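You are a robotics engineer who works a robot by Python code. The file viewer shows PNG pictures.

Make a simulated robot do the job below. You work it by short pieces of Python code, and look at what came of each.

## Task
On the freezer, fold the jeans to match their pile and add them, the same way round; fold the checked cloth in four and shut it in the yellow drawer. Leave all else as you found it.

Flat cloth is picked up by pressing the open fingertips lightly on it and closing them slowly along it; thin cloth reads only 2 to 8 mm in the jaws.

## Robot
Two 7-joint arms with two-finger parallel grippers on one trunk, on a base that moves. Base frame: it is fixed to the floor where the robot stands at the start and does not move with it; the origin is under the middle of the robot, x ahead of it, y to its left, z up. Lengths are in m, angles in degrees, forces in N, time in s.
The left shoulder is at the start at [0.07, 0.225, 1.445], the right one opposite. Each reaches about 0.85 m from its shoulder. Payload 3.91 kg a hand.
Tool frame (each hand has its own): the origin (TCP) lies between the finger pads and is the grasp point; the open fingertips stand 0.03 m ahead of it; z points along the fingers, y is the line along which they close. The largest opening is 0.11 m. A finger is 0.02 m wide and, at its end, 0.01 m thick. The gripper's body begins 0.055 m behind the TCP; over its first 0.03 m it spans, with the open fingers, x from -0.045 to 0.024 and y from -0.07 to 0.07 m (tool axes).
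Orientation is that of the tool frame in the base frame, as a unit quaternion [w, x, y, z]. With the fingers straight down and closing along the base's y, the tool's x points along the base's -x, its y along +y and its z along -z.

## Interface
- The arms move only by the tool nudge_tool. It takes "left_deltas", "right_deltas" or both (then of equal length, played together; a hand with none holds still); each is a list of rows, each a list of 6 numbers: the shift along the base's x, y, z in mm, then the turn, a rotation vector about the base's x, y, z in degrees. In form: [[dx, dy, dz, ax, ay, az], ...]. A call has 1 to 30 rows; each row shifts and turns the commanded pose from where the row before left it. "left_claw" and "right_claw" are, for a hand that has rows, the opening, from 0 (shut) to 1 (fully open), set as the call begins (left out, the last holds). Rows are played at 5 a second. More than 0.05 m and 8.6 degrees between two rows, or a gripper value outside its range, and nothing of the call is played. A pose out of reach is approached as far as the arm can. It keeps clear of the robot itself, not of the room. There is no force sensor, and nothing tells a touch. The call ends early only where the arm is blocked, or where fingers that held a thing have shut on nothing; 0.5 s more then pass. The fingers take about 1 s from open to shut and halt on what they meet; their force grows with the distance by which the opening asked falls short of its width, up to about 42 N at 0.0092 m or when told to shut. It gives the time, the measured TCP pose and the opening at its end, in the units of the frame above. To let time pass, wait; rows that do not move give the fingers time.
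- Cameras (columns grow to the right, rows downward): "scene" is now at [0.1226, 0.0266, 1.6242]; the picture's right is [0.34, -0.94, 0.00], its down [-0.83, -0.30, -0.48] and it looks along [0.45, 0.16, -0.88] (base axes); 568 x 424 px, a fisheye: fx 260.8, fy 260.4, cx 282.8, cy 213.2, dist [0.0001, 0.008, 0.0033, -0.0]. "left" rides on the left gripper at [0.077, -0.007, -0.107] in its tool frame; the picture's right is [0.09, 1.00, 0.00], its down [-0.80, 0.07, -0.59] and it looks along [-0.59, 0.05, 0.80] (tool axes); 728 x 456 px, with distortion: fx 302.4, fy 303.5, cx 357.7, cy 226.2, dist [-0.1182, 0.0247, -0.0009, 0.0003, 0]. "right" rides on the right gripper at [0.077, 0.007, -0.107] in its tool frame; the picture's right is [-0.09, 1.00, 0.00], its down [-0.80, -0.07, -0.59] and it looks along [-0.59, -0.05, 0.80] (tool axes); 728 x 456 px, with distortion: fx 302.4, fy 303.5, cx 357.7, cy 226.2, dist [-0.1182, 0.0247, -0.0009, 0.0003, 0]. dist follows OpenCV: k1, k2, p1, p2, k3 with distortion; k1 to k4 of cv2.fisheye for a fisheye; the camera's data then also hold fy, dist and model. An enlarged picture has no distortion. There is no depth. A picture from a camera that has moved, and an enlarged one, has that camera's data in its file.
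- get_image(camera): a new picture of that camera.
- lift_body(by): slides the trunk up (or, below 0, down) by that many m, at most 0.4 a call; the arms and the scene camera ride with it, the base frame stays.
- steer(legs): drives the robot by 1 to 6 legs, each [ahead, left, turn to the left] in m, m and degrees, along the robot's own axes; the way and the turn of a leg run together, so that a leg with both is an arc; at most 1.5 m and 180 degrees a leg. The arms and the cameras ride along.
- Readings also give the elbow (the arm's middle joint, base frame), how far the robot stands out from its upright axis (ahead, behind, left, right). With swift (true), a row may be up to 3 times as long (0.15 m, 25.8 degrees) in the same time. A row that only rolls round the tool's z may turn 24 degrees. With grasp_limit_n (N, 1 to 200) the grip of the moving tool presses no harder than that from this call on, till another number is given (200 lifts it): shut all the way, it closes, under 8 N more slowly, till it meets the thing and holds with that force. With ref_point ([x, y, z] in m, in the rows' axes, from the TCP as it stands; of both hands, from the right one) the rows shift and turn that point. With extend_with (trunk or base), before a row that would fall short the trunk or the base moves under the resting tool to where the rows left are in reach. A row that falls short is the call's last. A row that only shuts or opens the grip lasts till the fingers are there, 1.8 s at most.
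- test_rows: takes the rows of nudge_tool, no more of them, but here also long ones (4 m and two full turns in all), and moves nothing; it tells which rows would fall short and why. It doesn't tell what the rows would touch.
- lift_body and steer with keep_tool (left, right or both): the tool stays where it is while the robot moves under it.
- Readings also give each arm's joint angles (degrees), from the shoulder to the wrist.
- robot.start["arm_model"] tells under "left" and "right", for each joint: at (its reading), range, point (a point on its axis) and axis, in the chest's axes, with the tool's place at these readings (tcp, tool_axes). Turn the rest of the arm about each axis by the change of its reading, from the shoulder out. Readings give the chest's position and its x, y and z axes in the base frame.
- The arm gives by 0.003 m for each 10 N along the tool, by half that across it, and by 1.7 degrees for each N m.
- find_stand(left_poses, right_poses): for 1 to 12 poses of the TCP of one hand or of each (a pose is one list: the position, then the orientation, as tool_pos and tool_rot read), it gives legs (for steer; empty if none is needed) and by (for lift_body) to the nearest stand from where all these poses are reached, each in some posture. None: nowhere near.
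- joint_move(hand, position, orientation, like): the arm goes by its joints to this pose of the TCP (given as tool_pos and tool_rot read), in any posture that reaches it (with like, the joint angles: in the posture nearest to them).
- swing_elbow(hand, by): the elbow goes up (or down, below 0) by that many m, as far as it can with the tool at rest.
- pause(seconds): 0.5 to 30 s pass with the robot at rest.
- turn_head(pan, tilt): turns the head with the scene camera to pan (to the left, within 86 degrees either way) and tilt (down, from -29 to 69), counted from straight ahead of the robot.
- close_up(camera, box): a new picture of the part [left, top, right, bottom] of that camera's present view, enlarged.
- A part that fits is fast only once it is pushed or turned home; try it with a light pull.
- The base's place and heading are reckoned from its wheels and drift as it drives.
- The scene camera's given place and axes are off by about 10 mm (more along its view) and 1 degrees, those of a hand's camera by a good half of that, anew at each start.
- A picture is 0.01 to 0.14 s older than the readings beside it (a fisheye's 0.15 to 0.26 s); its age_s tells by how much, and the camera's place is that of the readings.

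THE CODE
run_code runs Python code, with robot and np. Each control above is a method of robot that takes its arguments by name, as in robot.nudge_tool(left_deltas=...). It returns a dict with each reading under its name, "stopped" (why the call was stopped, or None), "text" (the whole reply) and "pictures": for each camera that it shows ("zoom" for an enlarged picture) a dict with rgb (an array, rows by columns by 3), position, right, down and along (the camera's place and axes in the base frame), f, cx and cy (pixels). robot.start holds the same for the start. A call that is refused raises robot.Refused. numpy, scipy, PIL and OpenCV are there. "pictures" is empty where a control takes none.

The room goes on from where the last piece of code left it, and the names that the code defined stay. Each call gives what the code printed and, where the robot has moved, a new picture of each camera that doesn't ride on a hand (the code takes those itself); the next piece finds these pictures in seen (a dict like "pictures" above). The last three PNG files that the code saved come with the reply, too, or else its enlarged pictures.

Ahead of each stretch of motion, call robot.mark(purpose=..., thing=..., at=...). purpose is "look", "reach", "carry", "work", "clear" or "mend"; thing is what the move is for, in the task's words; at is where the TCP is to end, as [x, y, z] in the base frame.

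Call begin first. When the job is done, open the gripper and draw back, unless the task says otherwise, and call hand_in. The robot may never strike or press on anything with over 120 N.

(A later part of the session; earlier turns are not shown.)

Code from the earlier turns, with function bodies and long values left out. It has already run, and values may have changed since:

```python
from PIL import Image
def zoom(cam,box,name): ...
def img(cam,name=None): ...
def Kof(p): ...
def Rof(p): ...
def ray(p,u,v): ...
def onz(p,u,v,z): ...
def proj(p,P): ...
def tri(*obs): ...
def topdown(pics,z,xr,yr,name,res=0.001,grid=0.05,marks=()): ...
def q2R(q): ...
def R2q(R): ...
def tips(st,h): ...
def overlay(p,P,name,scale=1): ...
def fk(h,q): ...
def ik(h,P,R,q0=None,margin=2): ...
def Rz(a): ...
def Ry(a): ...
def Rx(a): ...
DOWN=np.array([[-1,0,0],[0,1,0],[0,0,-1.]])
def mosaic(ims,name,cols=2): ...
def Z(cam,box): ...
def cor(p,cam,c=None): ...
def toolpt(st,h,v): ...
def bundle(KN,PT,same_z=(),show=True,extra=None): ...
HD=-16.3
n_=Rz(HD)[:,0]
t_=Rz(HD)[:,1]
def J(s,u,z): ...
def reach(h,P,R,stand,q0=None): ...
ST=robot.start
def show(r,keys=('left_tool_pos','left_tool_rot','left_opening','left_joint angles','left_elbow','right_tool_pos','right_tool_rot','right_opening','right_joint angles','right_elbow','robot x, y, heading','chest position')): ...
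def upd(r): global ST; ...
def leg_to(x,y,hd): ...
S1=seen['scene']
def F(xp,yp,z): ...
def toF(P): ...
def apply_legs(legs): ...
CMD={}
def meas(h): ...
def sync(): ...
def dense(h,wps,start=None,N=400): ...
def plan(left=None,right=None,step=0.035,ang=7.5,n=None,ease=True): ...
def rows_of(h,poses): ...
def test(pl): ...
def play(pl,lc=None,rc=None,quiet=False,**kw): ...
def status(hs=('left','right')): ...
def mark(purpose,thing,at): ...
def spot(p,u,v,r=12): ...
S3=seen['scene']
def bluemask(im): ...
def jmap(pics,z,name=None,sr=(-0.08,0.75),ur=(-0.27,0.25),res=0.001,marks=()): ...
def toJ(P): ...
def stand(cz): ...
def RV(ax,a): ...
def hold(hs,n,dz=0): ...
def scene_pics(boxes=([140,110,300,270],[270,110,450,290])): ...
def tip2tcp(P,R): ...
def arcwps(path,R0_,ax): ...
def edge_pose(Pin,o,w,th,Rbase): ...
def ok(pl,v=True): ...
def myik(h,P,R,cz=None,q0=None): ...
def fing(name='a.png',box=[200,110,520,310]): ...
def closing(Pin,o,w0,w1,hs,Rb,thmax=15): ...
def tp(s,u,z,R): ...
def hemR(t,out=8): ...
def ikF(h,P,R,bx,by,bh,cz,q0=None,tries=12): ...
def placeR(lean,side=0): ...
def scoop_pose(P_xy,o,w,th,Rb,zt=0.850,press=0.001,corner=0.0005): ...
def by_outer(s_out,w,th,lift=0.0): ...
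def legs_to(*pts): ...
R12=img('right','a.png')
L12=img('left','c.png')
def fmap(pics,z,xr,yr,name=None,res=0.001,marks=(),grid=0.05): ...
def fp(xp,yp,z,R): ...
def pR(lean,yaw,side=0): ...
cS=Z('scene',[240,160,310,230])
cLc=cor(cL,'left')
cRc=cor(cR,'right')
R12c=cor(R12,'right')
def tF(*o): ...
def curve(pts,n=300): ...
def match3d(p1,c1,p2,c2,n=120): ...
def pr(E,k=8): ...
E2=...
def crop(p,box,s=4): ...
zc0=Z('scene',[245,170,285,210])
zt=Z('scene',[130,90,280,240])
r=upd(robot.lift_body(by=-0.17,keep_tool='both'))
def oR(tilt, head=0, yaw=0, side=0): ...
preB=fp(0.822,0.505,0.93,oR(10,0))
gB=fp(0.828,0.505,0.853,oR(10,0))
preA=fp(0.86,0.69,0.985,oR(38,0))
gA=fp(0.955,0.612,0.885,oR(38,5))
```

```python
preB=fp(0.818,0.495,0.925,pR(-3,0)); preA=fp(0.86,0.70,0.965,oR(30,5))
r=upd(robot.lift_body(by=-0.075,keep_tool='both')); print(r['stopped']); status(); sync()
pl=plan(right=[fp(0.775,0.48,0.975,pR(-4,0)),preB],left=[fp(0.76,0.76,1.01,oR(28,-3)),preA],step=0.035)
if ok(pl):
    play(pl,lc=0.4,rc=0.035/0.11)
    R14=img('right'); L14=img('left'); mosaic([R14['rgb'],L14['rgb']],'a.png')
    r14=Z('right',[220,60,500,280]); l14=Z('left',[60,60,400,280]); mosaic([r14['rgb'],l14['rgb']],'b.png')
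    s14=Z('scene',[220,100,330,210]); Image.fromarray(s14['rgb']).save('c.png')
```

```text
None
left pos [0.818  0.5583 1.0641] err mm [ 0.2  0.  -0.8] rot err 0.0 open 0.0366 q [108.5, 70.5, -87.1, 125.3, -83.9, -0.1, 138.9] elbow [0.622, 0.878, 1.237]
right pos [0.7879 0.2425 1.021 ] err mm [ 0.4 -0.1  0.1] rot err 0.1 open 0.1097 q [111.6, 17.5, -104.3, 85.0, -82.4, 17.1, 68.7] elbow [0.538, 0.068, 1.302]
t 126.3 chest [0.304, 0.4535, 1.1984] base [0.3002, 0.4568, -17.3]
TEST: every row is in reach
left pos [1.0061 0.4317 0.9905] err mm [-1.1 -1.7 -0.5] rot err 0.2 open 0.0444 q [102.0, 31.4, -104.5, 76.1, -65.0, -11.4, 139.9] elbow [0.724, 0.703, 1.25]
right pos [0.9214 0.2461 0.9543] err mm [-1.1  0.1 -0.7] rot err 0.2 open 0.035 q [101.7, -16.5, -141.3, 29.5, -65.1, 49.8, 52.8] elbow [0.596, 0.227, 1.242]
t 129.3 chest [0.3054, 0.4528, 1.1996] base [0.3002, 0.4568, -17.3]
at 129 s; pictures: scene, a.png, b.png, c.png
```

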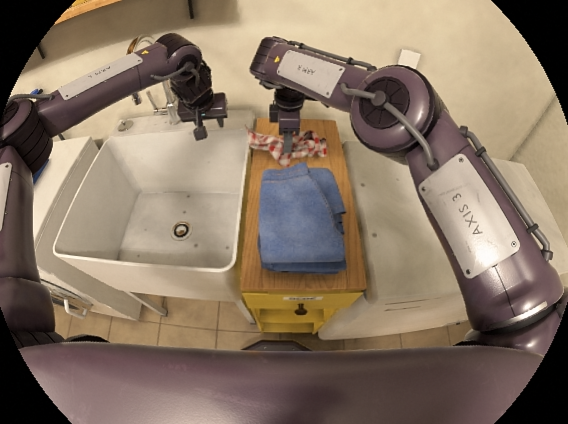

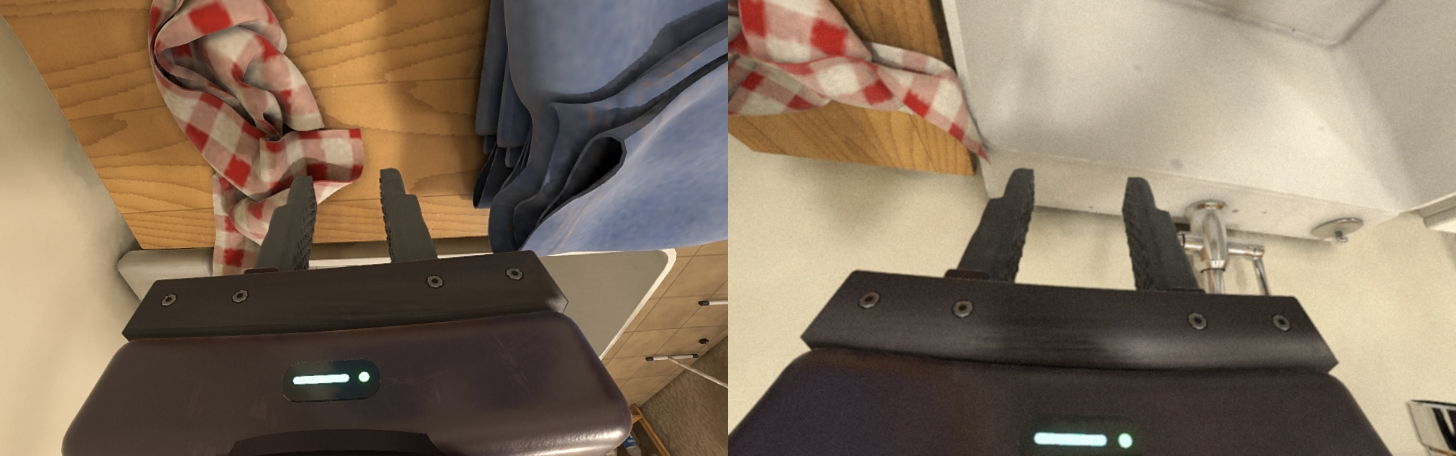

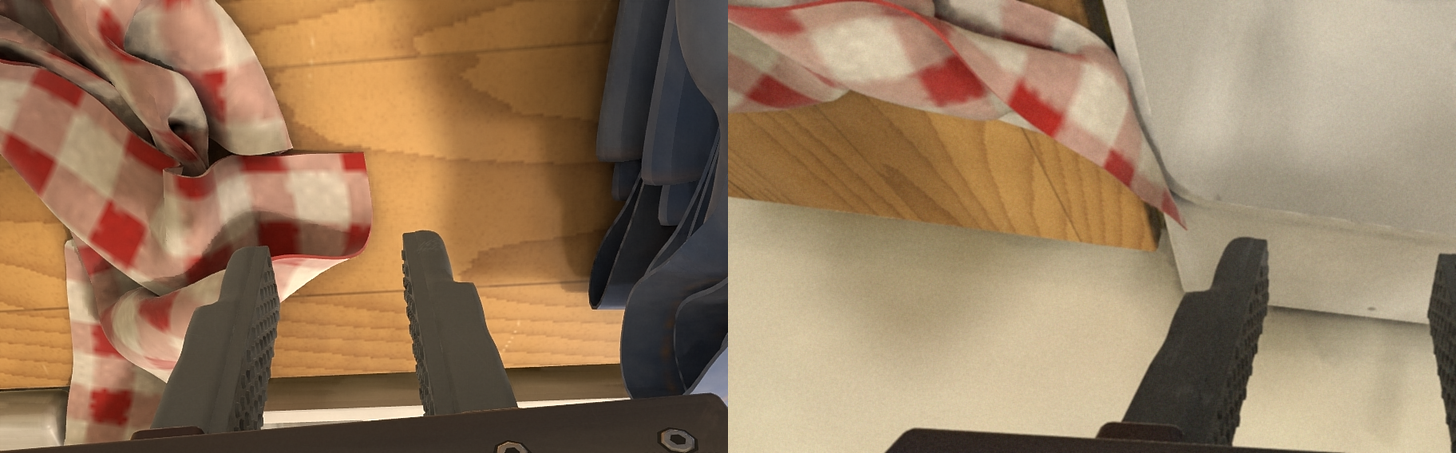

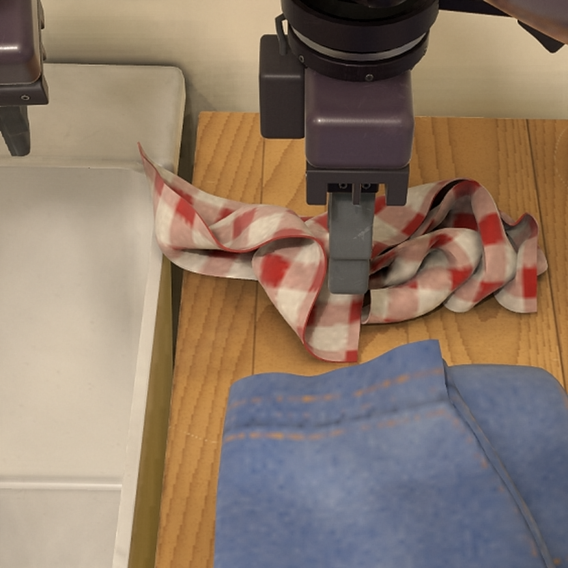

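```python
r14c=cor(r14,'right'); l14c=cor(l14,'left'); s14c=cor(s14,'scene')
print('B',tF((r14c,363,153),(s14c,357,362)),[np.r_[toF(onz(r14c,u,v,0.852))].round(3) for u,v in((363,153),(372,215),(300,153),(230,157))])
print('A',tF((l14c,458,230),(s14c,139,142)))
E3=match3d(l14c,[(458,230),(400,180),(340,140),(282,100),(240,55),(207,17),(170,3)],s14c,[(139,142),(148,160),(163,178),(188,203),(207,230),(222,247),(240,253)],n=60); pr(E3,6)
print('red sq',tF((l14c,312,108),(s14c,185,211)),tF((l14c,392,168),(s14c,159,183)))
E4=match3d(r14c,[(363,153),(369,190),(372,220),(364,248),(345,257),(300,257),(270,257)],s14c,[(357,362),(335,362),(318,358),(305,345),(304,330),(313,305),(318,290)],n=50); pr(E4,5)
```

```text
B (array([0.8101, 0.4848, 0.854 ]), [0.0015, 0.0015]) [array([0.811, 0.487]), array([0.809, 0.511]), array([0.834, 0.485]), array([0.86 , 0.485])]
A (array([0.9813, 0.6234, 0.8754]), [0.0008, 0.0008])
[[0.979 0.622 0.875]
 [0.967 0.618 0.877]
 [0.952 0.611 0.878]
 [0.939 0.603 0.879]
 [0.927 0.595 0.882]
 [0.912 0.588 0.885]
 [0.898 0.582 0.89 ]
 [0.887 0.578 0.892]
 [0.878 0.573 0.891]
 [0.872 0.566 0.886]
 [0.868 0.56  0.884]]
red sq (array([0.8915, 0.5873, 0.8933]), [0.0016, 0.0016]) (array([0.9249, 0.6055, 0.8872]), [0.0013, 0.0013])
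[[0.81  0.486 0.853]
 [0.811 0.49  0.852]
 [0.81  0.497 0.853]
 [0.809 0.504 0.855]
 [0.809 0.51  0.86 ]
 [0.811 0.514 0.867]
 [0.813 0.515 0.873]
 [0.817 0.514 0.88 ]
 [0.82  0.511 0.885]
 [0.826 0.509 0.888]
 [0.832 0.508 0.889]
 [0.839 0.508 0.884]]
at 129 s; pictures: none, as the robot has not moved
```

```python
print('ledge',tF((l14c,642,309),(cor(zt,'scene'),396,306)))
E5=match3d(R12c,[(93,205),(97,193),(99,180),(98,165),(96,148)],cor(zc0,'scene'),[(162,162),(190,187),(230,212),(300,240),(400,268)],n=40); pr(E5,4)
RB=pR(-2,0)
pl={'right':[fp(0.822,0.4935,0.90,pR(-2.5,0)),fp(0.824,0.4935,0.875,RB),fp(0.824,0.4935,0.859,RB),fp(0.824,0.4935,0.852,RB),fp(0.824,0.4935,0.8495,RB)]}
if ok(pl):
    play(pl,rc=0.036/0.11)
    zoom('right',[220,80,500,280],'a.png')
```

```text
ledge (array([1.0731, 0.7379, 0.8602]), [0.0012, 0.0012])
[[0.972 0.622 0.875]
 [0.966 0.616 0.874]
 [0.968 0.61  0.864]
 [0.988 0.612 0.84 ]
 [1.013 0.615 0.811]
 [1.028 0.613 0.792]
 [1.021 0.601 0.791]
 [1.011 0.588 0.795]
 [1.    0.574 0.799]
 [0.99  0.561 0.804]
 [0.971 0.548 0.82 ]
 [0.939 0.536 0.849]
 [0.908 0.524 0.88 ]]
TEST: right hand would fall short: row 1, 2 (row 1: joint 3 at its end (1 is at the shoulder); short by 0.007 m and 0.0 degrees; another posture of the arm reaches the last pose; with extend_with the robot looks for a place from which the rows are in reach)
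at 129 s; pictures: scene
```

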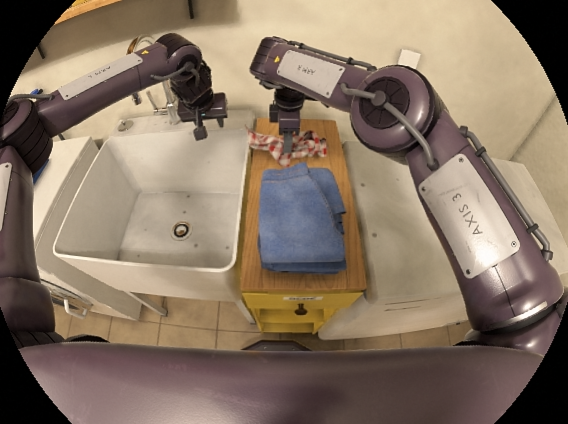

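```python
done=False
for le,sd in((-3,4),(-3,7),(-4,7),(-5,10)):
    RB=pR(le,0,sd); dz=0.01*np.sin(np.radians(sd))+0.018*np.sin(np.radians(-le))
    pl={'right':[fp(0.820,0.492,0.905,RB),fp(0.823,0.493,0.88,RB),fp(0.824,0.4945,0.861,RB),fp(0.824,0.4945,0.852+dz,RB),fp(0.824,0.4945,0.8485+dz,RB)]}
    if ok(pl): done=True; break
if done:
    play(pl,rc=0.036/0.11); print(le,sd)
    zoom('right',[220,80,500,280],'a.png')
```

```text
TEST: every row is in reach
right pos [0.9272 0.2414 0.8816] err mm [-0.4 -0.4  1.6] rot err 0.2 open 0.035 q [91.9, -15.5, -141.4, 24.3, -57.2, 46.7, 54.3] elbow [0.599, 0.221, 1.194]
t 130.7 chest [0.3048, 0.4533, 1.1997] base [0.3002, 0.4568, -17.3]
-3 4
at 131 s; pictures: scene, a.png
```

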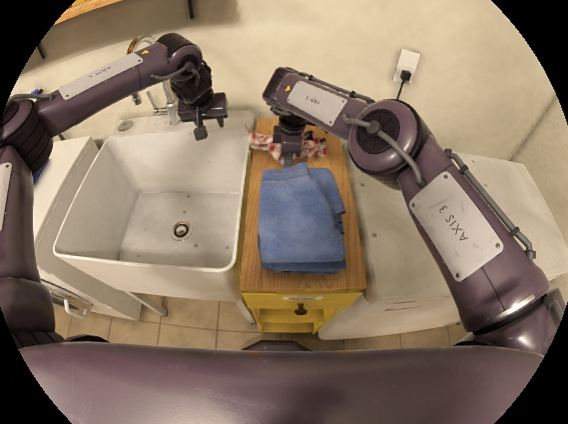

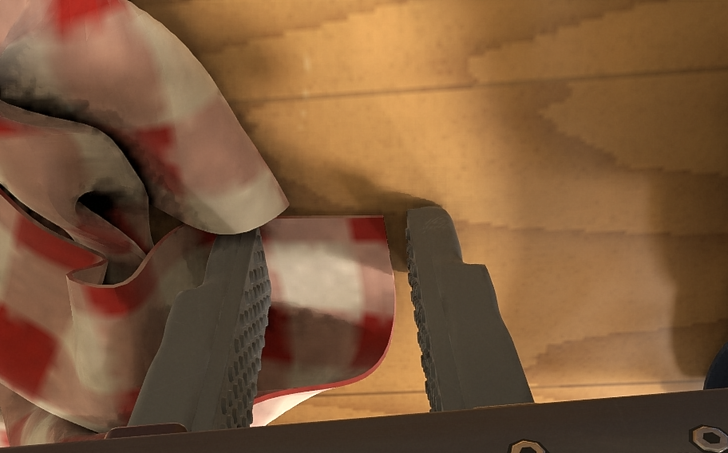

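```python
mark('work','checked cloth',CMD['right'][0])
play({'right':[CMD['right']]*3},rc=0,grasp_limit_n=9)
zoom('right',[220,80,500,280],'a.png'); zoom('scene',[235,110,335,210],'b.png')
```

```text
right pos [0.9278 0.2413 0.8817] err mm [ 0.2 -0.5  1.7] rot err 0.2 open 0.0028 q [91.6, -15.7, -141.3, 23.6, -57.5, 46.7, 53.8] elbow [0.599, 0.222, 1.192]
t 134.0 chest [0.3046, 0.4533, 1.1996] base [0.3002, 0.4568, -17.3]
at 134 s; pictures: scene, a.png, b.png
```

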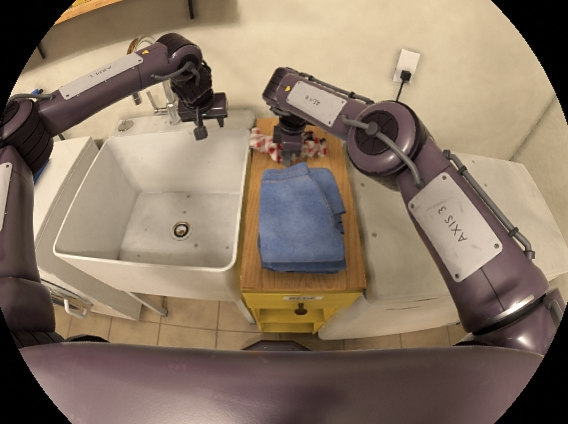

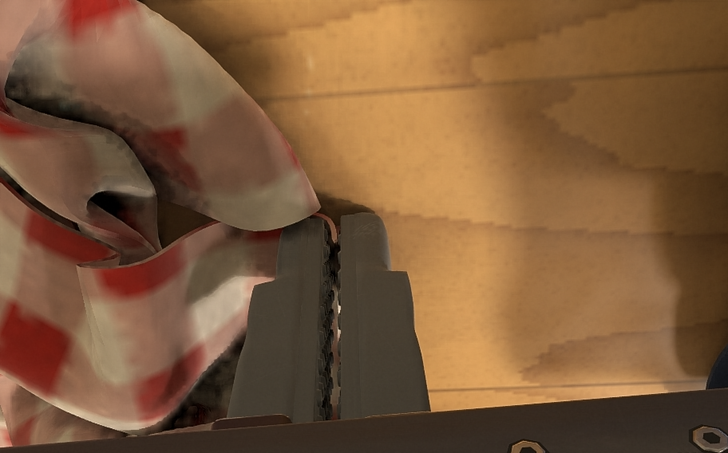

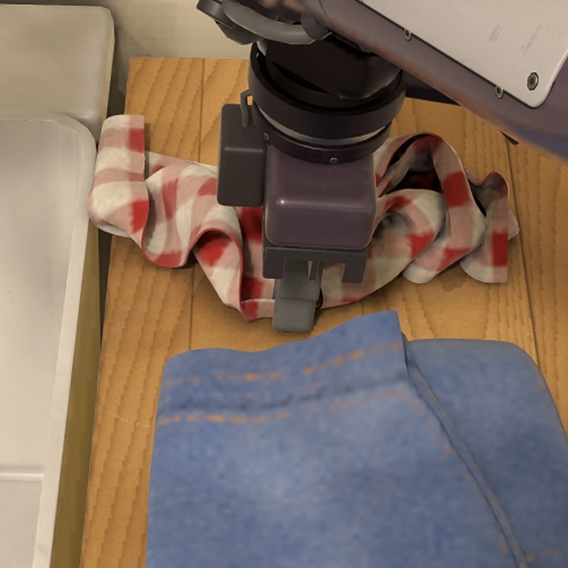

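```python
l15=Z('left',[0,0,330,206]); Image.fromarray(l15['rgb']).save('a.png')
s15=Z('scene',[235,115,295,175]); Image.fromarray(s15['rgb']).save('b.png')
R15=img('right','c.png')
```

```text
at 134 s; pictures: a.png, b.png, c.png
```

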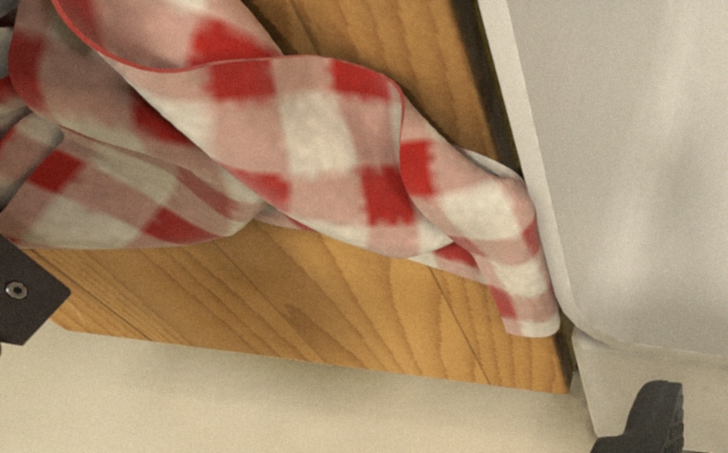

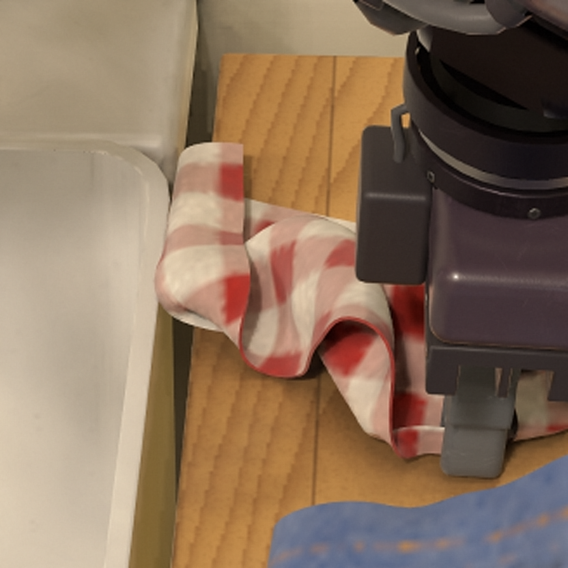

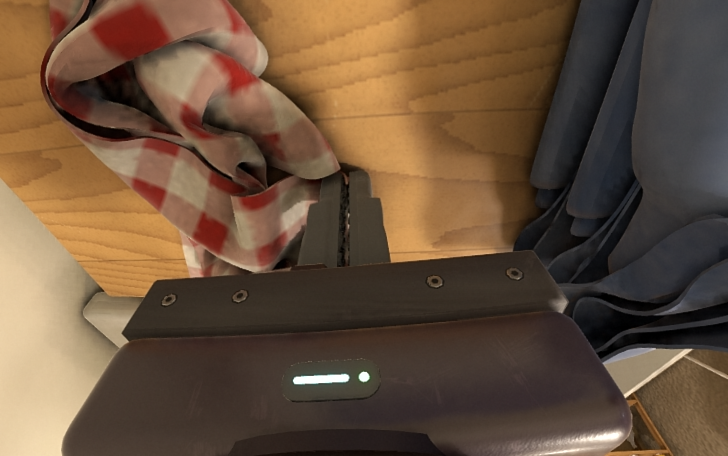

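```python
l15c=cor(l15,'left'); s15c=cor(s15,'scene')
for nm,a,b in (('A',(506,334),(243,143)),('red1 far',(502,318),(243,166)),('red1 near',(488,285),(243,200)),('red2 far',(410,198),(249,274)),('red2 near',(402,143),(243,317)),('curl',(400,90),(245,357)),('red3',(333,58),(297,375)),('left top',(553,332),(185,148)),('red1 in',(516,316),(221,165)),('red2 in',(435,193),(226,277))):
    print(nm,tF((l15c,*a),(s15c,*b)))
```

```text
A (array([0.977 , 0.5769, 0.8628]), [0.0009, 0.0009])
red1 far (array([0.968 , 0.5767, 0.8598]), [0.0004, 0.0004])
red1 near (array([0.9478, 0.5759, 0.8592]), [0.0012, 0.0012])
red2 far (array([0.89  , 0.5704, 0.8743]), [0.0006, 0.0006])
red2 near (array([0.8742, 0.5723, 0.868 ]), [0.001, 0.001])
curl (array([0.8647, 0.5721, 0.8569]), [0.0017, 0.0017])
red3 (array([0.8603, 0.5534, 0.8533]), [0.0013, 0.0013])
left top (array([0.9754, 0.5992, 0.8601]), [0.0018, 0.0018])
red1 in (array([0.9637, 0.5847, 0.862 ]), [0.0015, 0.0015])
red2 in (array([0.8883, 0.5788, 0.8732]), [0.0014, 0.0014])
at 134 s; pictures: none, as the robot has not moved
```

```python
print('shelf',tF((cor(S1,'scene'),165,38),(cor(zt,'scene'),376,8)))
pl=plan(right=[fp(0.83,0.49,0.90,pR(-8,0,4)),fp(0.85,0.465,0.96,pR(-22,0,2)),fp(0.85,0.44,1.03,pR(-38,0,0))],left=[fp(0.78,0.71,0.98,oR(30,3)),fp(0.69,0.72,0.99,oR(33,0)),fp(0.62,0.72,1.0,oR(35,0))],step=0.03)
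if ok(pl):
    mark('carry','checked cloth',F(0.75,0.0,1.29))
    play(pl,rc=0,grasp_limit_n=30)
    r=upd(robot.lift_body(by=0.245)); print(r['stopped']); sync(); status()
    R16=img('right'); L16=img('left'); mosaic([R16['rgb'],L16['rgb']],'a.png')
    zoom('scene',[220,60,380,220],'b.png')
```

```text
shelf (array([1.0701, 0.6728, 1.3011]), [0.0493, 0.0493])
TEST: every row is in reach
left pos [0.7799 0.5202 1.0246] err mm [-0.7 -1.7  0. ] rot err 0.1 open 0.0444 q [117.8, 61.5, -106.0, 139.3, -78.2, -19.3, 167.2] elbow [0.646, 0.848, 1.269]
right pos [0.921  0.1893 1.0529] err mm [-0.6  0.4 -0.7] rot err 0.3 open 0.0025 q [117.6, 16.2, -118.4, 81.2, -57.1, -5.0, 65.0] elbow [0.531, 0.076, 1.326]
t 137.1 chest [0.3042, 0.4531, 1.199] base [0.3002, 0.4568, -17.3]
None
left pos [0.7806 0.5204 1.2686] err mm [0. 0. 0.] rot err 0.0 open 0.0444 q [117.9, 61.6, -106.3, 139.4, -78.1, -19.4, 167.2] elbow [0.645, 0.848, 1.514]
right pos [0.9224 0.1899 1.297 ] err mm [0. 0. 0.] rot err 0.0 open 0.0025 q [117.7, 16.0, -118.8, 81.3, -56.8, -4.9, 65.3] elbow [0.531, 0.077, 1.572]
t 140.8 chest [0.3054, 0.453, 1.4439] base [0.3002, 0.4568, -17.3]
at 143 s; pictures: scene, a.png, b.png
```

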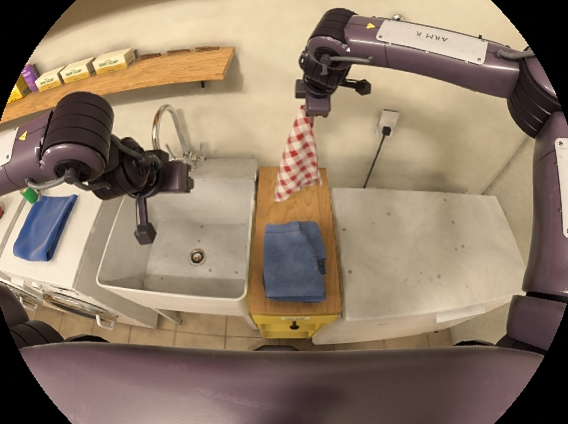

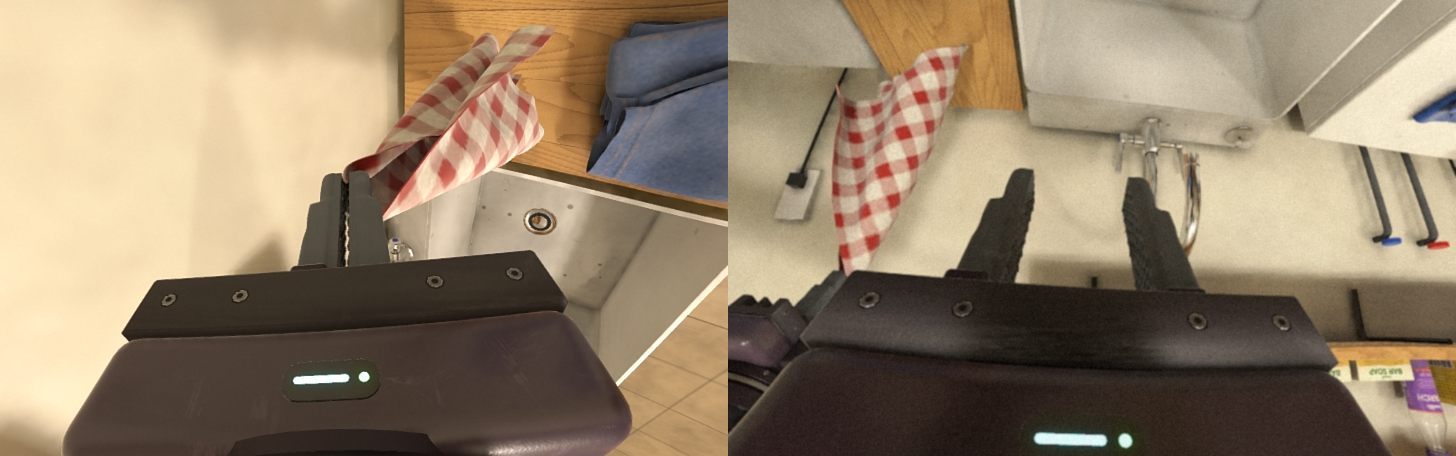

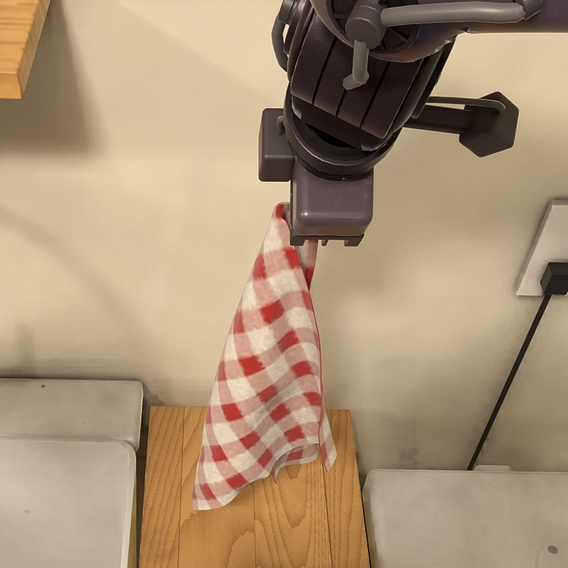

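```python
r16=Z('right',[330,0,600,230]); l16=Z('left',[60,20,300,280]); s16=Z('scene',[255,120,345,210])
Image.fromarray(r16['rgb']).save('a.png'); Image.fromarray(l16['rgb']).save('b.png'); Image.fromarray(s16['rgb']).save('c.png')
```

```text
at 144 s; pictures: a.png, b.png, c.png
```

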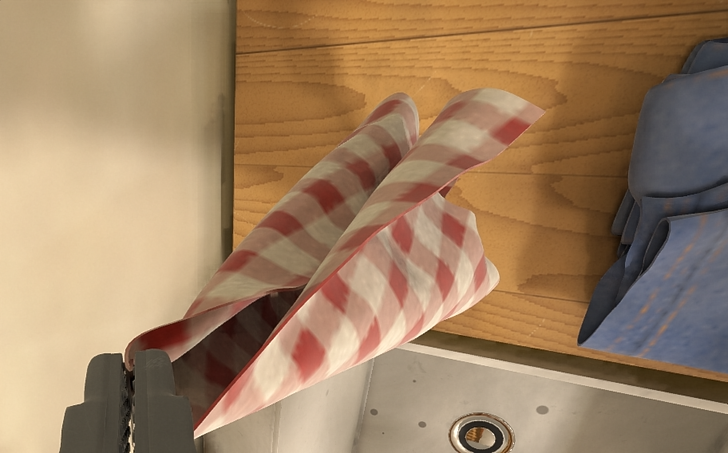

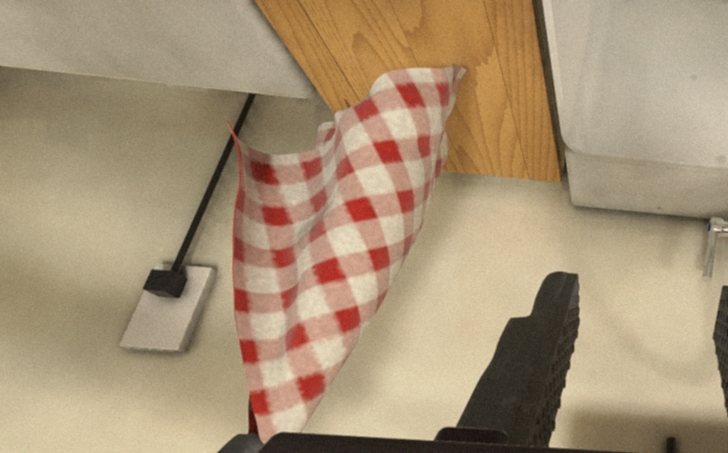

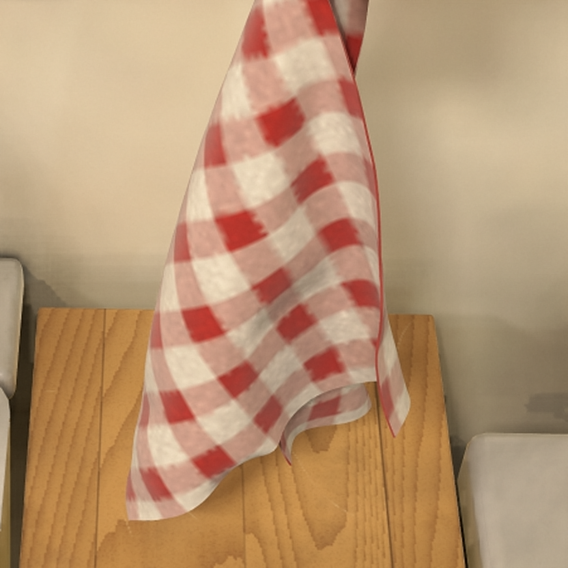

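```python
r16c=cor(r16,'right'); l16c=cor(l16,'left'); s16c=cor(s16,'scene')
print('A',tF((r16c,545,112),(l16c,228,122),(s16c,393,437)))
print('D',tF((l16c,462,70),(s16c,127,518)),tF((r16c,497,280),(s16c,127,518)))
print('C',tF((l16c,347,101),(s16c,290,464)))
p,R=meas('right'); print('tip',toF(p+0.03*R[:,2]),(p+0.03*R[:,2])[2])
lg=legs_to((0.135,0.36,0),(0.135,0.06,0)); print(lg)
mark('carry','checked cloth',F(0.825,-0.02,1.297))
r=upd(robot.steer(legs=lg)); print(r['stopped']); sync(); status(); print(toF(np.array(ST['robot x, y, heading'][:2])))
r=upd(robot.pause(seconds=1.0))
r16=Z('right',[330,0,600,230]); l16=Z('left',[60,20,300,280]); s16=Z('scene',[255,120,345,210])
Image.fromarray(r16['rgb']).save('a.png'); Image.fromarray(l16['rgb']).save('b.png'); Image.fromarray(s16['rgb']).save('c.png')
```

```text
A (array([0.7793, 0.3949, 1.0409]), [0.0014, 0.0012, 0.0022])
D (array([0.8346, 0.526 , 0.8978]), [0.0004, 0.0004]) (array([0.7886, 0.5161, 0.9506]), [0.0108, 0.0108])
C (array([0.8287, 0.4346, 0.9576]), [0.0, 0.0])
tip [0.85039696 0.44118647] 1.2732829320389514
[[-0.023504579808859803, -0.16290858501182448, 1.0], [-7.667888422162511e-18, -0.3, 0.0]]
None
left pos [0.6252 0.0928 1.2688] err mm [0. 0. 0.] rot err 0.0 open 0.0444 q [118.0, 61.6, -106.2, 139.4, -78.1, -19.4, 167.3] elbow [0.485, 0.416, 1.5141]
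right pos [ 0.7707 -0.2364  1.2978] err mm [0. 0. 0.] rot err 0.0 open 0.0025 q [117.8, 16.1, -118.8, 81.4, -56.8, -4.9, 65.3] elbow [0.381, -0.357, 1.572]
t 147.0 chest [0.151, 0.0195, 1.4439] base [0.1419, 0.0176, -16.5]
[0.13125664 0.05671918]
at 151 s; pictures: scene, a.png, b.png, c.png
```

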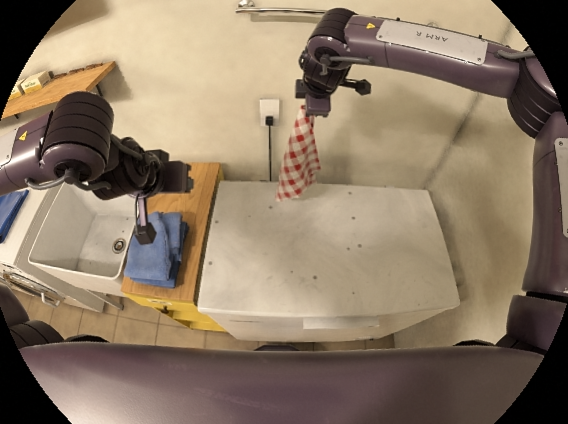

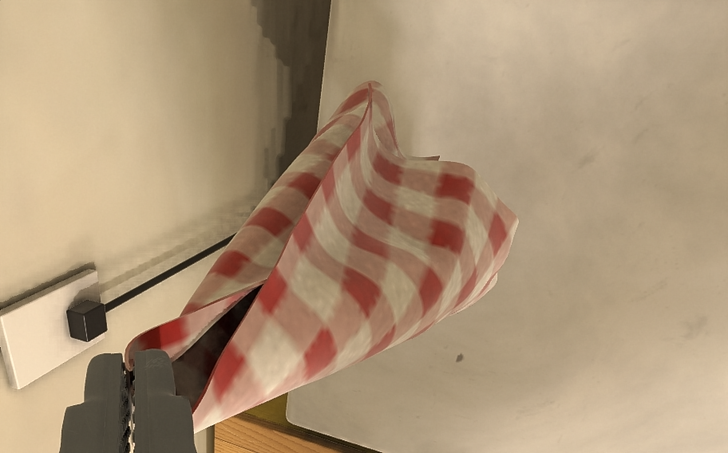

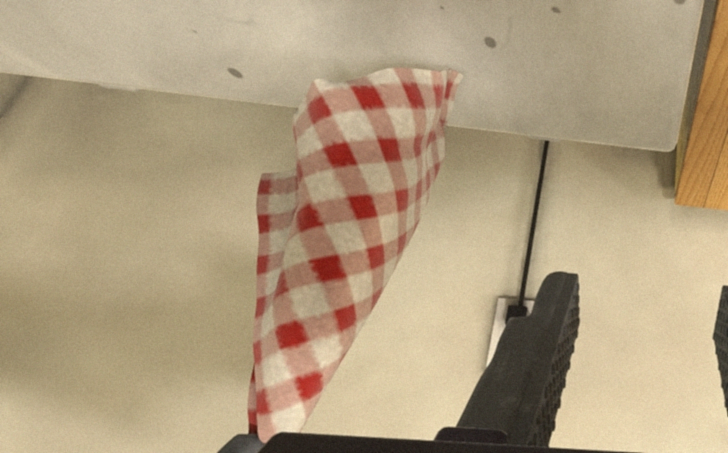

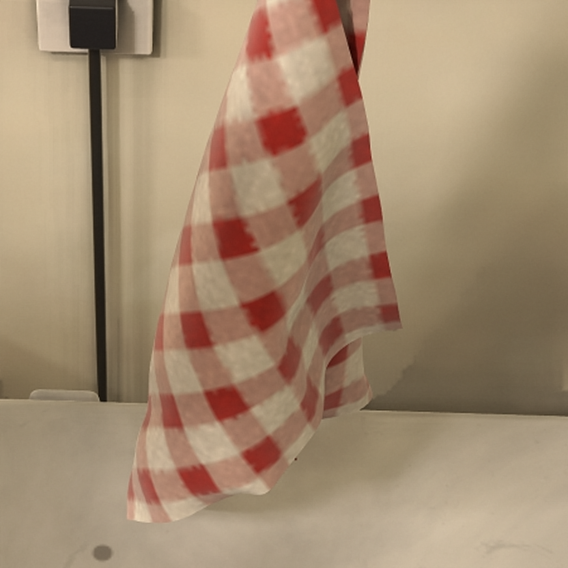

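```python
r16c=cor(r16,'right'); l16c=cor(l16,'left'); s16c=cor(s16,'scene')
print('A',tF((r16c,372,84),(l16c,262,174),(s16c,401,329)))
print('A in',tF((l16c,297,175),(s16c,357,329)))
print('hem up',tF((l16c,259,262),(s16c,378,207)),tF((l16c,257,218),(s16c,388,265)))
print('D',tF((l16c,462,73),(s16c,128,519)))
p,R=meas('right'); TB=p+0.03*R[:,2]; print('tip',toF(TB),TB[2])
for yaw,le,sd in((-80,0,0),(-80,-10,0),(-80,0,-10),(-70,-15,0),(-95,0,0)):
    R1_=pR(le,yaw,sd); print(yaw,le,sd,end=' '); ok(plan(right=[fp(0.72,0.03,1.27,R1_)],ang=6)); print(myik('right',*fp(0.72,0.03,1.27,R1_)))
```

```text
A (array([ 0.8294, -0.0761,  1.0373]), [0.0081, 0.0117, 0.0041])
A in (array([ 0.8239, -0.0508,  1.0364]), [0.0064, 0.0064])
hem up (array([ 0.8162, -0.0491,  1.1292]), [0.0052, 0.0052]) (array([ 0.8129, -0.059 ,  1.0923]), [0.0073, 0.0073])
D (array([0.8078, 0.0711, 0.9   ]), [0.0019, 0.0019])
tip [ 0.82444539 -0.01400385] 1.2740686075155283
-80 0 0 TEST: every row is in reach
(array([ 116. ,   -2.8, -119.5,   53.6,  -82. ,   38.8,  132. ]), 0.0, 0.0, array([ 0.419, -0.267,  1.567]))
-80 -10 0 TEST: every row is in reach
(array([ 118.9,  -13.7, -132. ,   49.3,  -82. ,   45.7,  132.5]), 0.0, 0.0, array([ 0.421, -0.211,  1.572]))
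-80 0 -10 TEST: right hand would fall short: row 15, 16 (row 15: joint 3 at its end (1 is at the shoulder); short by 0.004 m and 5.0 degrees; no clear posture reaches the last pose from here; it does with the base 0.1 m ahead and 0.0 to the left; it does with the tool turned by [15.0, -2.0, -3.0] degrees about the base axes; with extend_with the robot looks for a place from which the rows are in reach)
(array([ 116.7,  -16.1, -145. ,   41.1,  -77.7,   69. ,  126.4]), 4.2, 2.0, array([ 0.426, -0.204,  1.558]))
-70 -15 0 TEST: every row is in reach
(array([ 120. ,  -15.1, -131.9,   51.8,  -82. ,   41.6,  125.7]), 0.0, 0.0, array([ 0.418, -0.203,  1.576]))
-95 0 0 TEST: every row is in reach
(array([ 116. ,   -2.8, -119.5,   53.6,  -82. ,   38.8,  147. ]), 0.0, 0.0, array([ 0.419, -0.267,  1.567]))
at 152 s; pictures: scene
```

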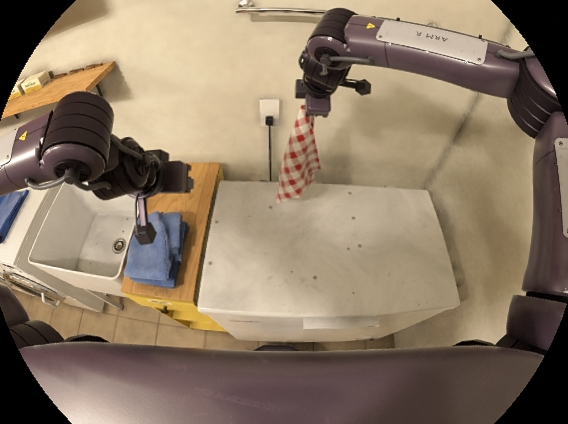

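```python
done=False
for xp,yp in((0.78,-0.02),(0.76,-0.02),(0.74,-0.02)):
    pl=plan(right=[fp(xp,yp,1.268,pR(-4,-100,4))],left=[fp(0.58,0.22,1.14,oR(58,-10)),fp(0.58,0.07,1.06,oR(75,-15))],step=0.03,ang=5.5)
    if ok(pl): done=True; break
if done:
    mark('reach','checked cloth',F(0.70,0.0,1.04))
    play(pl,lc=0.55)
    r=upd(robot.pause(seconds=2.0))
    R17=img('right'); L17=img('left'); mosaic([R17['rgb'],L17['rgb']],'a.png')
    s17=zoom('scene',[230,100,380,250],'b.png')
```

```text
TEST: every row is in reach
left pos [ 0.5502 -0.0836  1.0677] err mm [-1.4 -3.1 -0.1] rot err 0.3 open 0.0605 q [25.6, 31.4, -101.1, 107.0, 73.3, -30.6, 22.8] elbow [0.422, 0.314, 1.203]
right pos [ 0.7407 -0.2388  1.2977] err mm [-1.4 -3.5 -0.2] rot err 0.2 open 0.0025 q [115.6, -9.2, -138.6, 40.8, -76.0, 49.9, 145.0] elbow [0.424, -0.238, 1.558]
t 157.4 chest [0.1494, 0.0155, 1.4441] base [0.1457, 0.0133, -16.5]
at 161 s; pictures: scene, a.png, b.png
```

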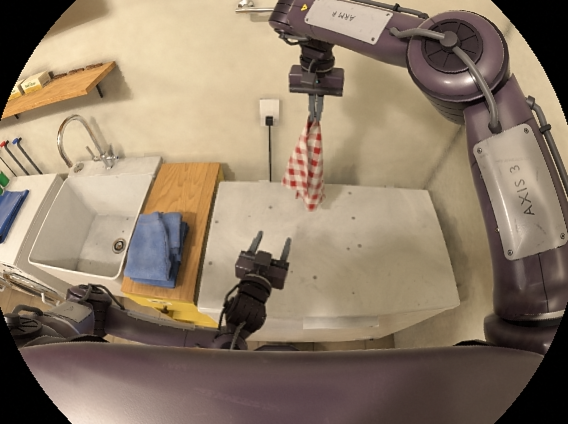

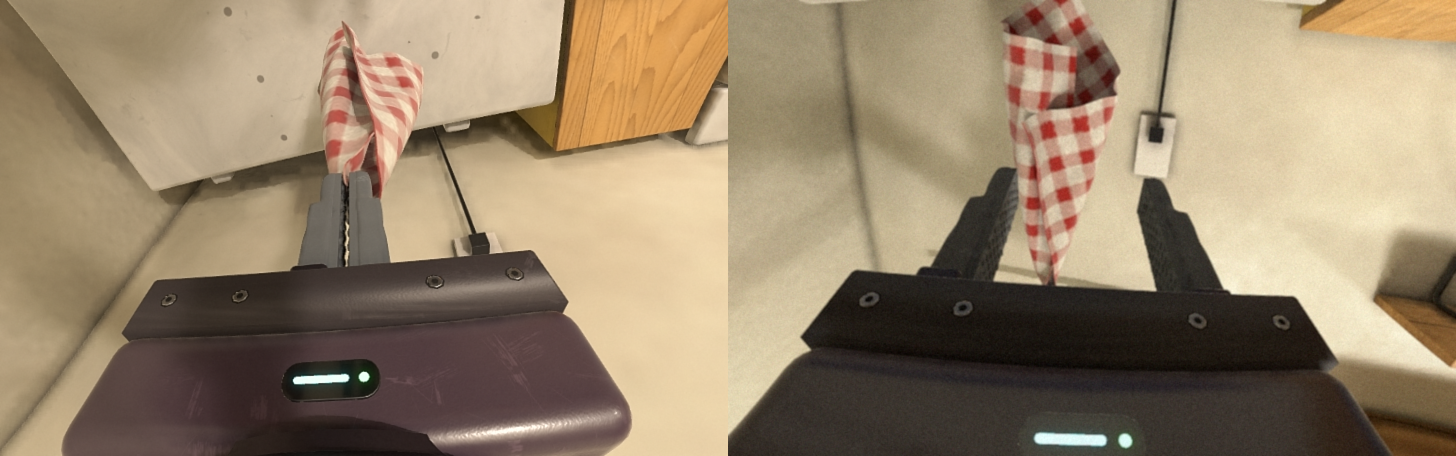

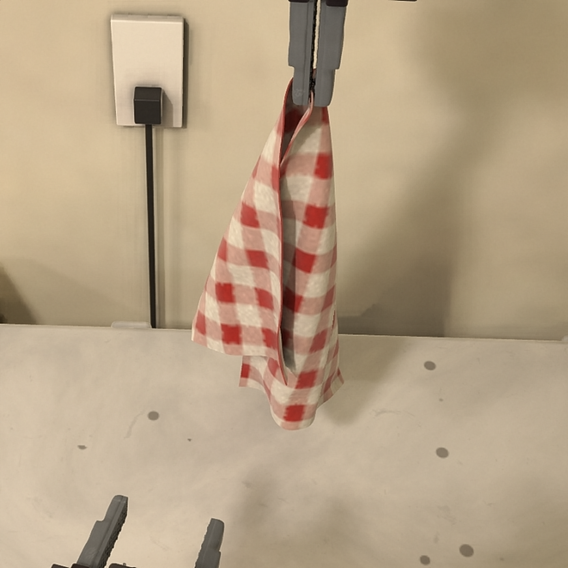

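```python
r=upd(robot.pause(seconds=2.0)); print(ST['time_s'])
r17=Z('right',[270,0,450,113]); l17=Z('left',[230,50,410,200]); s17=Z('scene',[280,165,335,220]); r17b=Z('right',[270,0,450,113])
print(np.abs(r17['rgb'].astype(int)-r17b['rgb']).mean())
mosaic([r17['rgb'],r17b['rgb']],'a.png'); Image.fromarray(l17['rgb']).save('b.png'); Image.fromarray(s17['rgb']).save('c.png')
```

```text
162.6
26.325437255900834
at 163 s; pictures: scene, a.png, b.png, c.png
```

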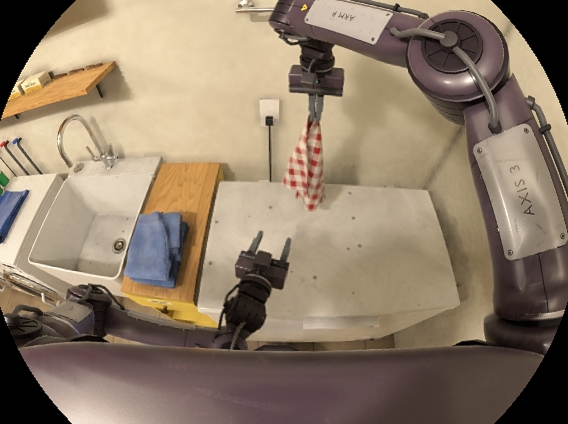

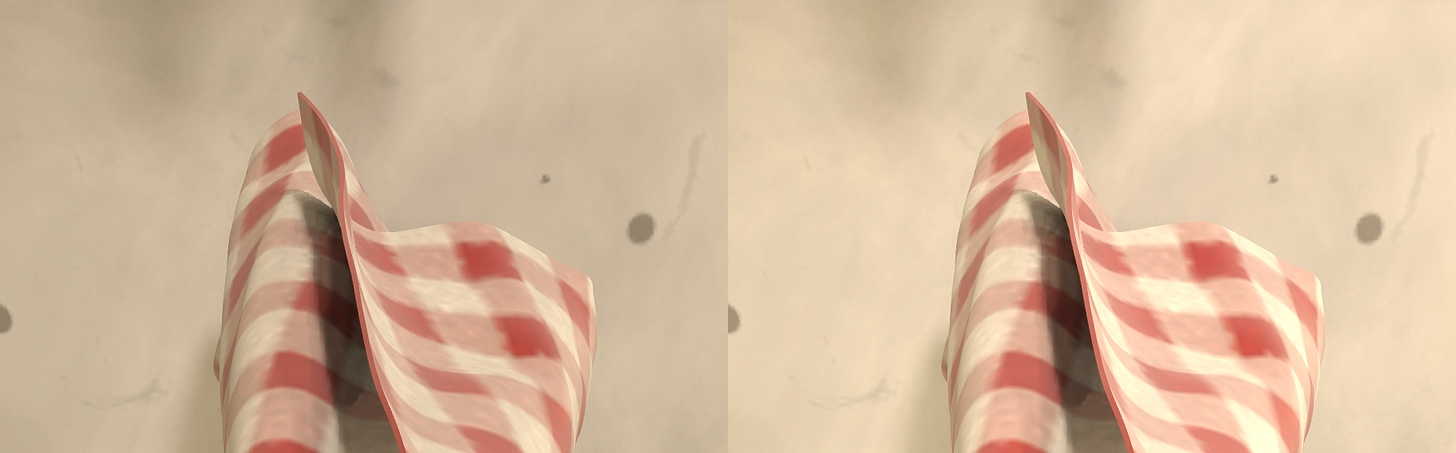

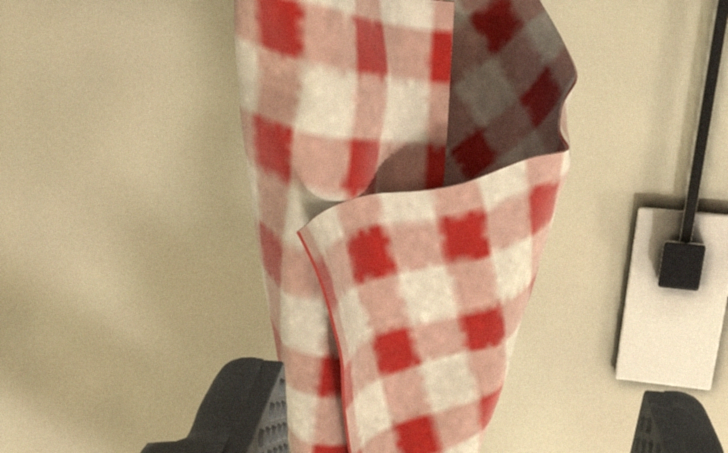

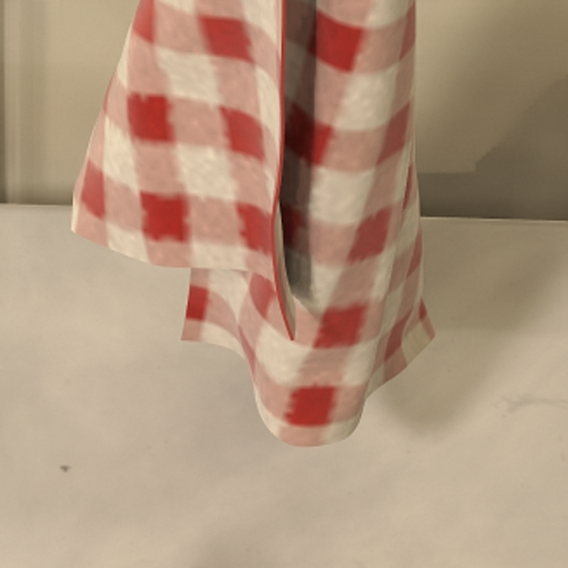

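```python
r17c=cor(r17,'right'); l17c=cor(l17,'left'); s17c=cor(s17,'scene')
print('A',tF((r17c,300,93),(l17c,298,231),(s17c,295,340)))
print('hem');E=match3d(r17c,[(300,93),(325,122),(341,152),(346,190),(348,230),(360,295),(372,360),(400,440)],l17c,[(298,231),(318,270),(334,320),(343,370),(346,410),(351,452)],n=50); pr(E,5)
print('red sq1',tF((r17c,385,258),(l17c,372,252),(s17c,256,228)),'red sq2',tF((r17c,486,258),(l17c,465,236),(s17c,166,216)))
print('roll red',tF((r17c,283,150),(s17c,310,405)),tF((r17c,295,372),(s17c,310,143)),tF((l17c,272,145),(s17c,370,235)))
print('C',tF((l17c,452,1),(s17c,182,339)))
```

```text
A (array([ 0.7177, -0.0281,  1.0375]), [0.0018, 0.0008, 0.0026])
hem
[[ 0.718 -0.026  1.039]
 [ 0.72  -0.024  1.044]
 [ 0.722 -0.021  1.051]
 [ 0.725 -0.019  1.058]
 [ 0.727 -0.018  1.066]
 [ 0.729 -0.016  1.074]
 [ 0.733 -0.016  1.083]
 [ 0.739 -0.017  1.093]
 [ 0.746 -0.018  1.103]
 [ 0.752 -0.018  1.114]
 [ 0.758 -0.019  1.123]
 [ 0.765 -0.02   1.126]
 [ 0.773 -0.021  1.128]
 [ 0.78  -0.022  1.13 ]]
red sq1 (array([ 0.762 , -0.0159,  1.0449]), [0.0031, 0.001, 0.0022]) red sq2 (array([0.7727, 0.0157, 1.0368]), [0.0012, 0.001, 0.002])
roll red (array([ 0.7353, -0.0437,  0.9727]), [0.0006, 0.0006]) (array([ 0.7794, -0.0398,  1.0722]), [0.0043, 0.0043]) (array([ 0.788 , -0.0681,  1.0094]), [0.0025, 0.0025])
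C (array([0.7777, 0.0036, 0.9572]), [0.0008, 0.0008])
at 163 s; pictures: none, as the robot has not moved
```

```python
done=False
for hd in (8,3,-3,-8):
    RA=oR(75,hd); tA=F(0.746,-0.019,1.047); z_=RA[:,2]
    wps=[(tip2tcp(tA-0.075*z_+0.012*t_,RA),RA),(tip2tcp(tA-0.04*z_,RA),RA),(tip2tcp(tA,RA),RA)]
    pl=plan(left=wps,step=0.02,ang=6)
    if ok(pl): done=True; break
if done:
    mark('reach','checked cloth',wps[-1][0])
    play(pl,lc=0.04/0.11); print(hd)
    l18=Z('left',[240,90,480,260]); r18=Z('right',[260,0,460,130]); mosaic([l18['rgb'],r18['rgb']],'a.png'); zoom('scene',[270,160,345,235],'b.png')
```

```text
TEST: every row is in reach
left pos [ 0.6808 -0.227   1.0542] err mm [-1.2 -3.6 -0.6] rot err 0.0 open 0.0405 q [34.9, -9.8, -88.9, 50.4, 67.7, -45.9, 37.3] elbow [0.416, 0.097, 1.205]
t 166.4 chest [0.15, 0.0137, 1.4444] base [0.1457, 0.0133, -16.5]
8
at 167 s; pictures: scene, a.png, b.png
```

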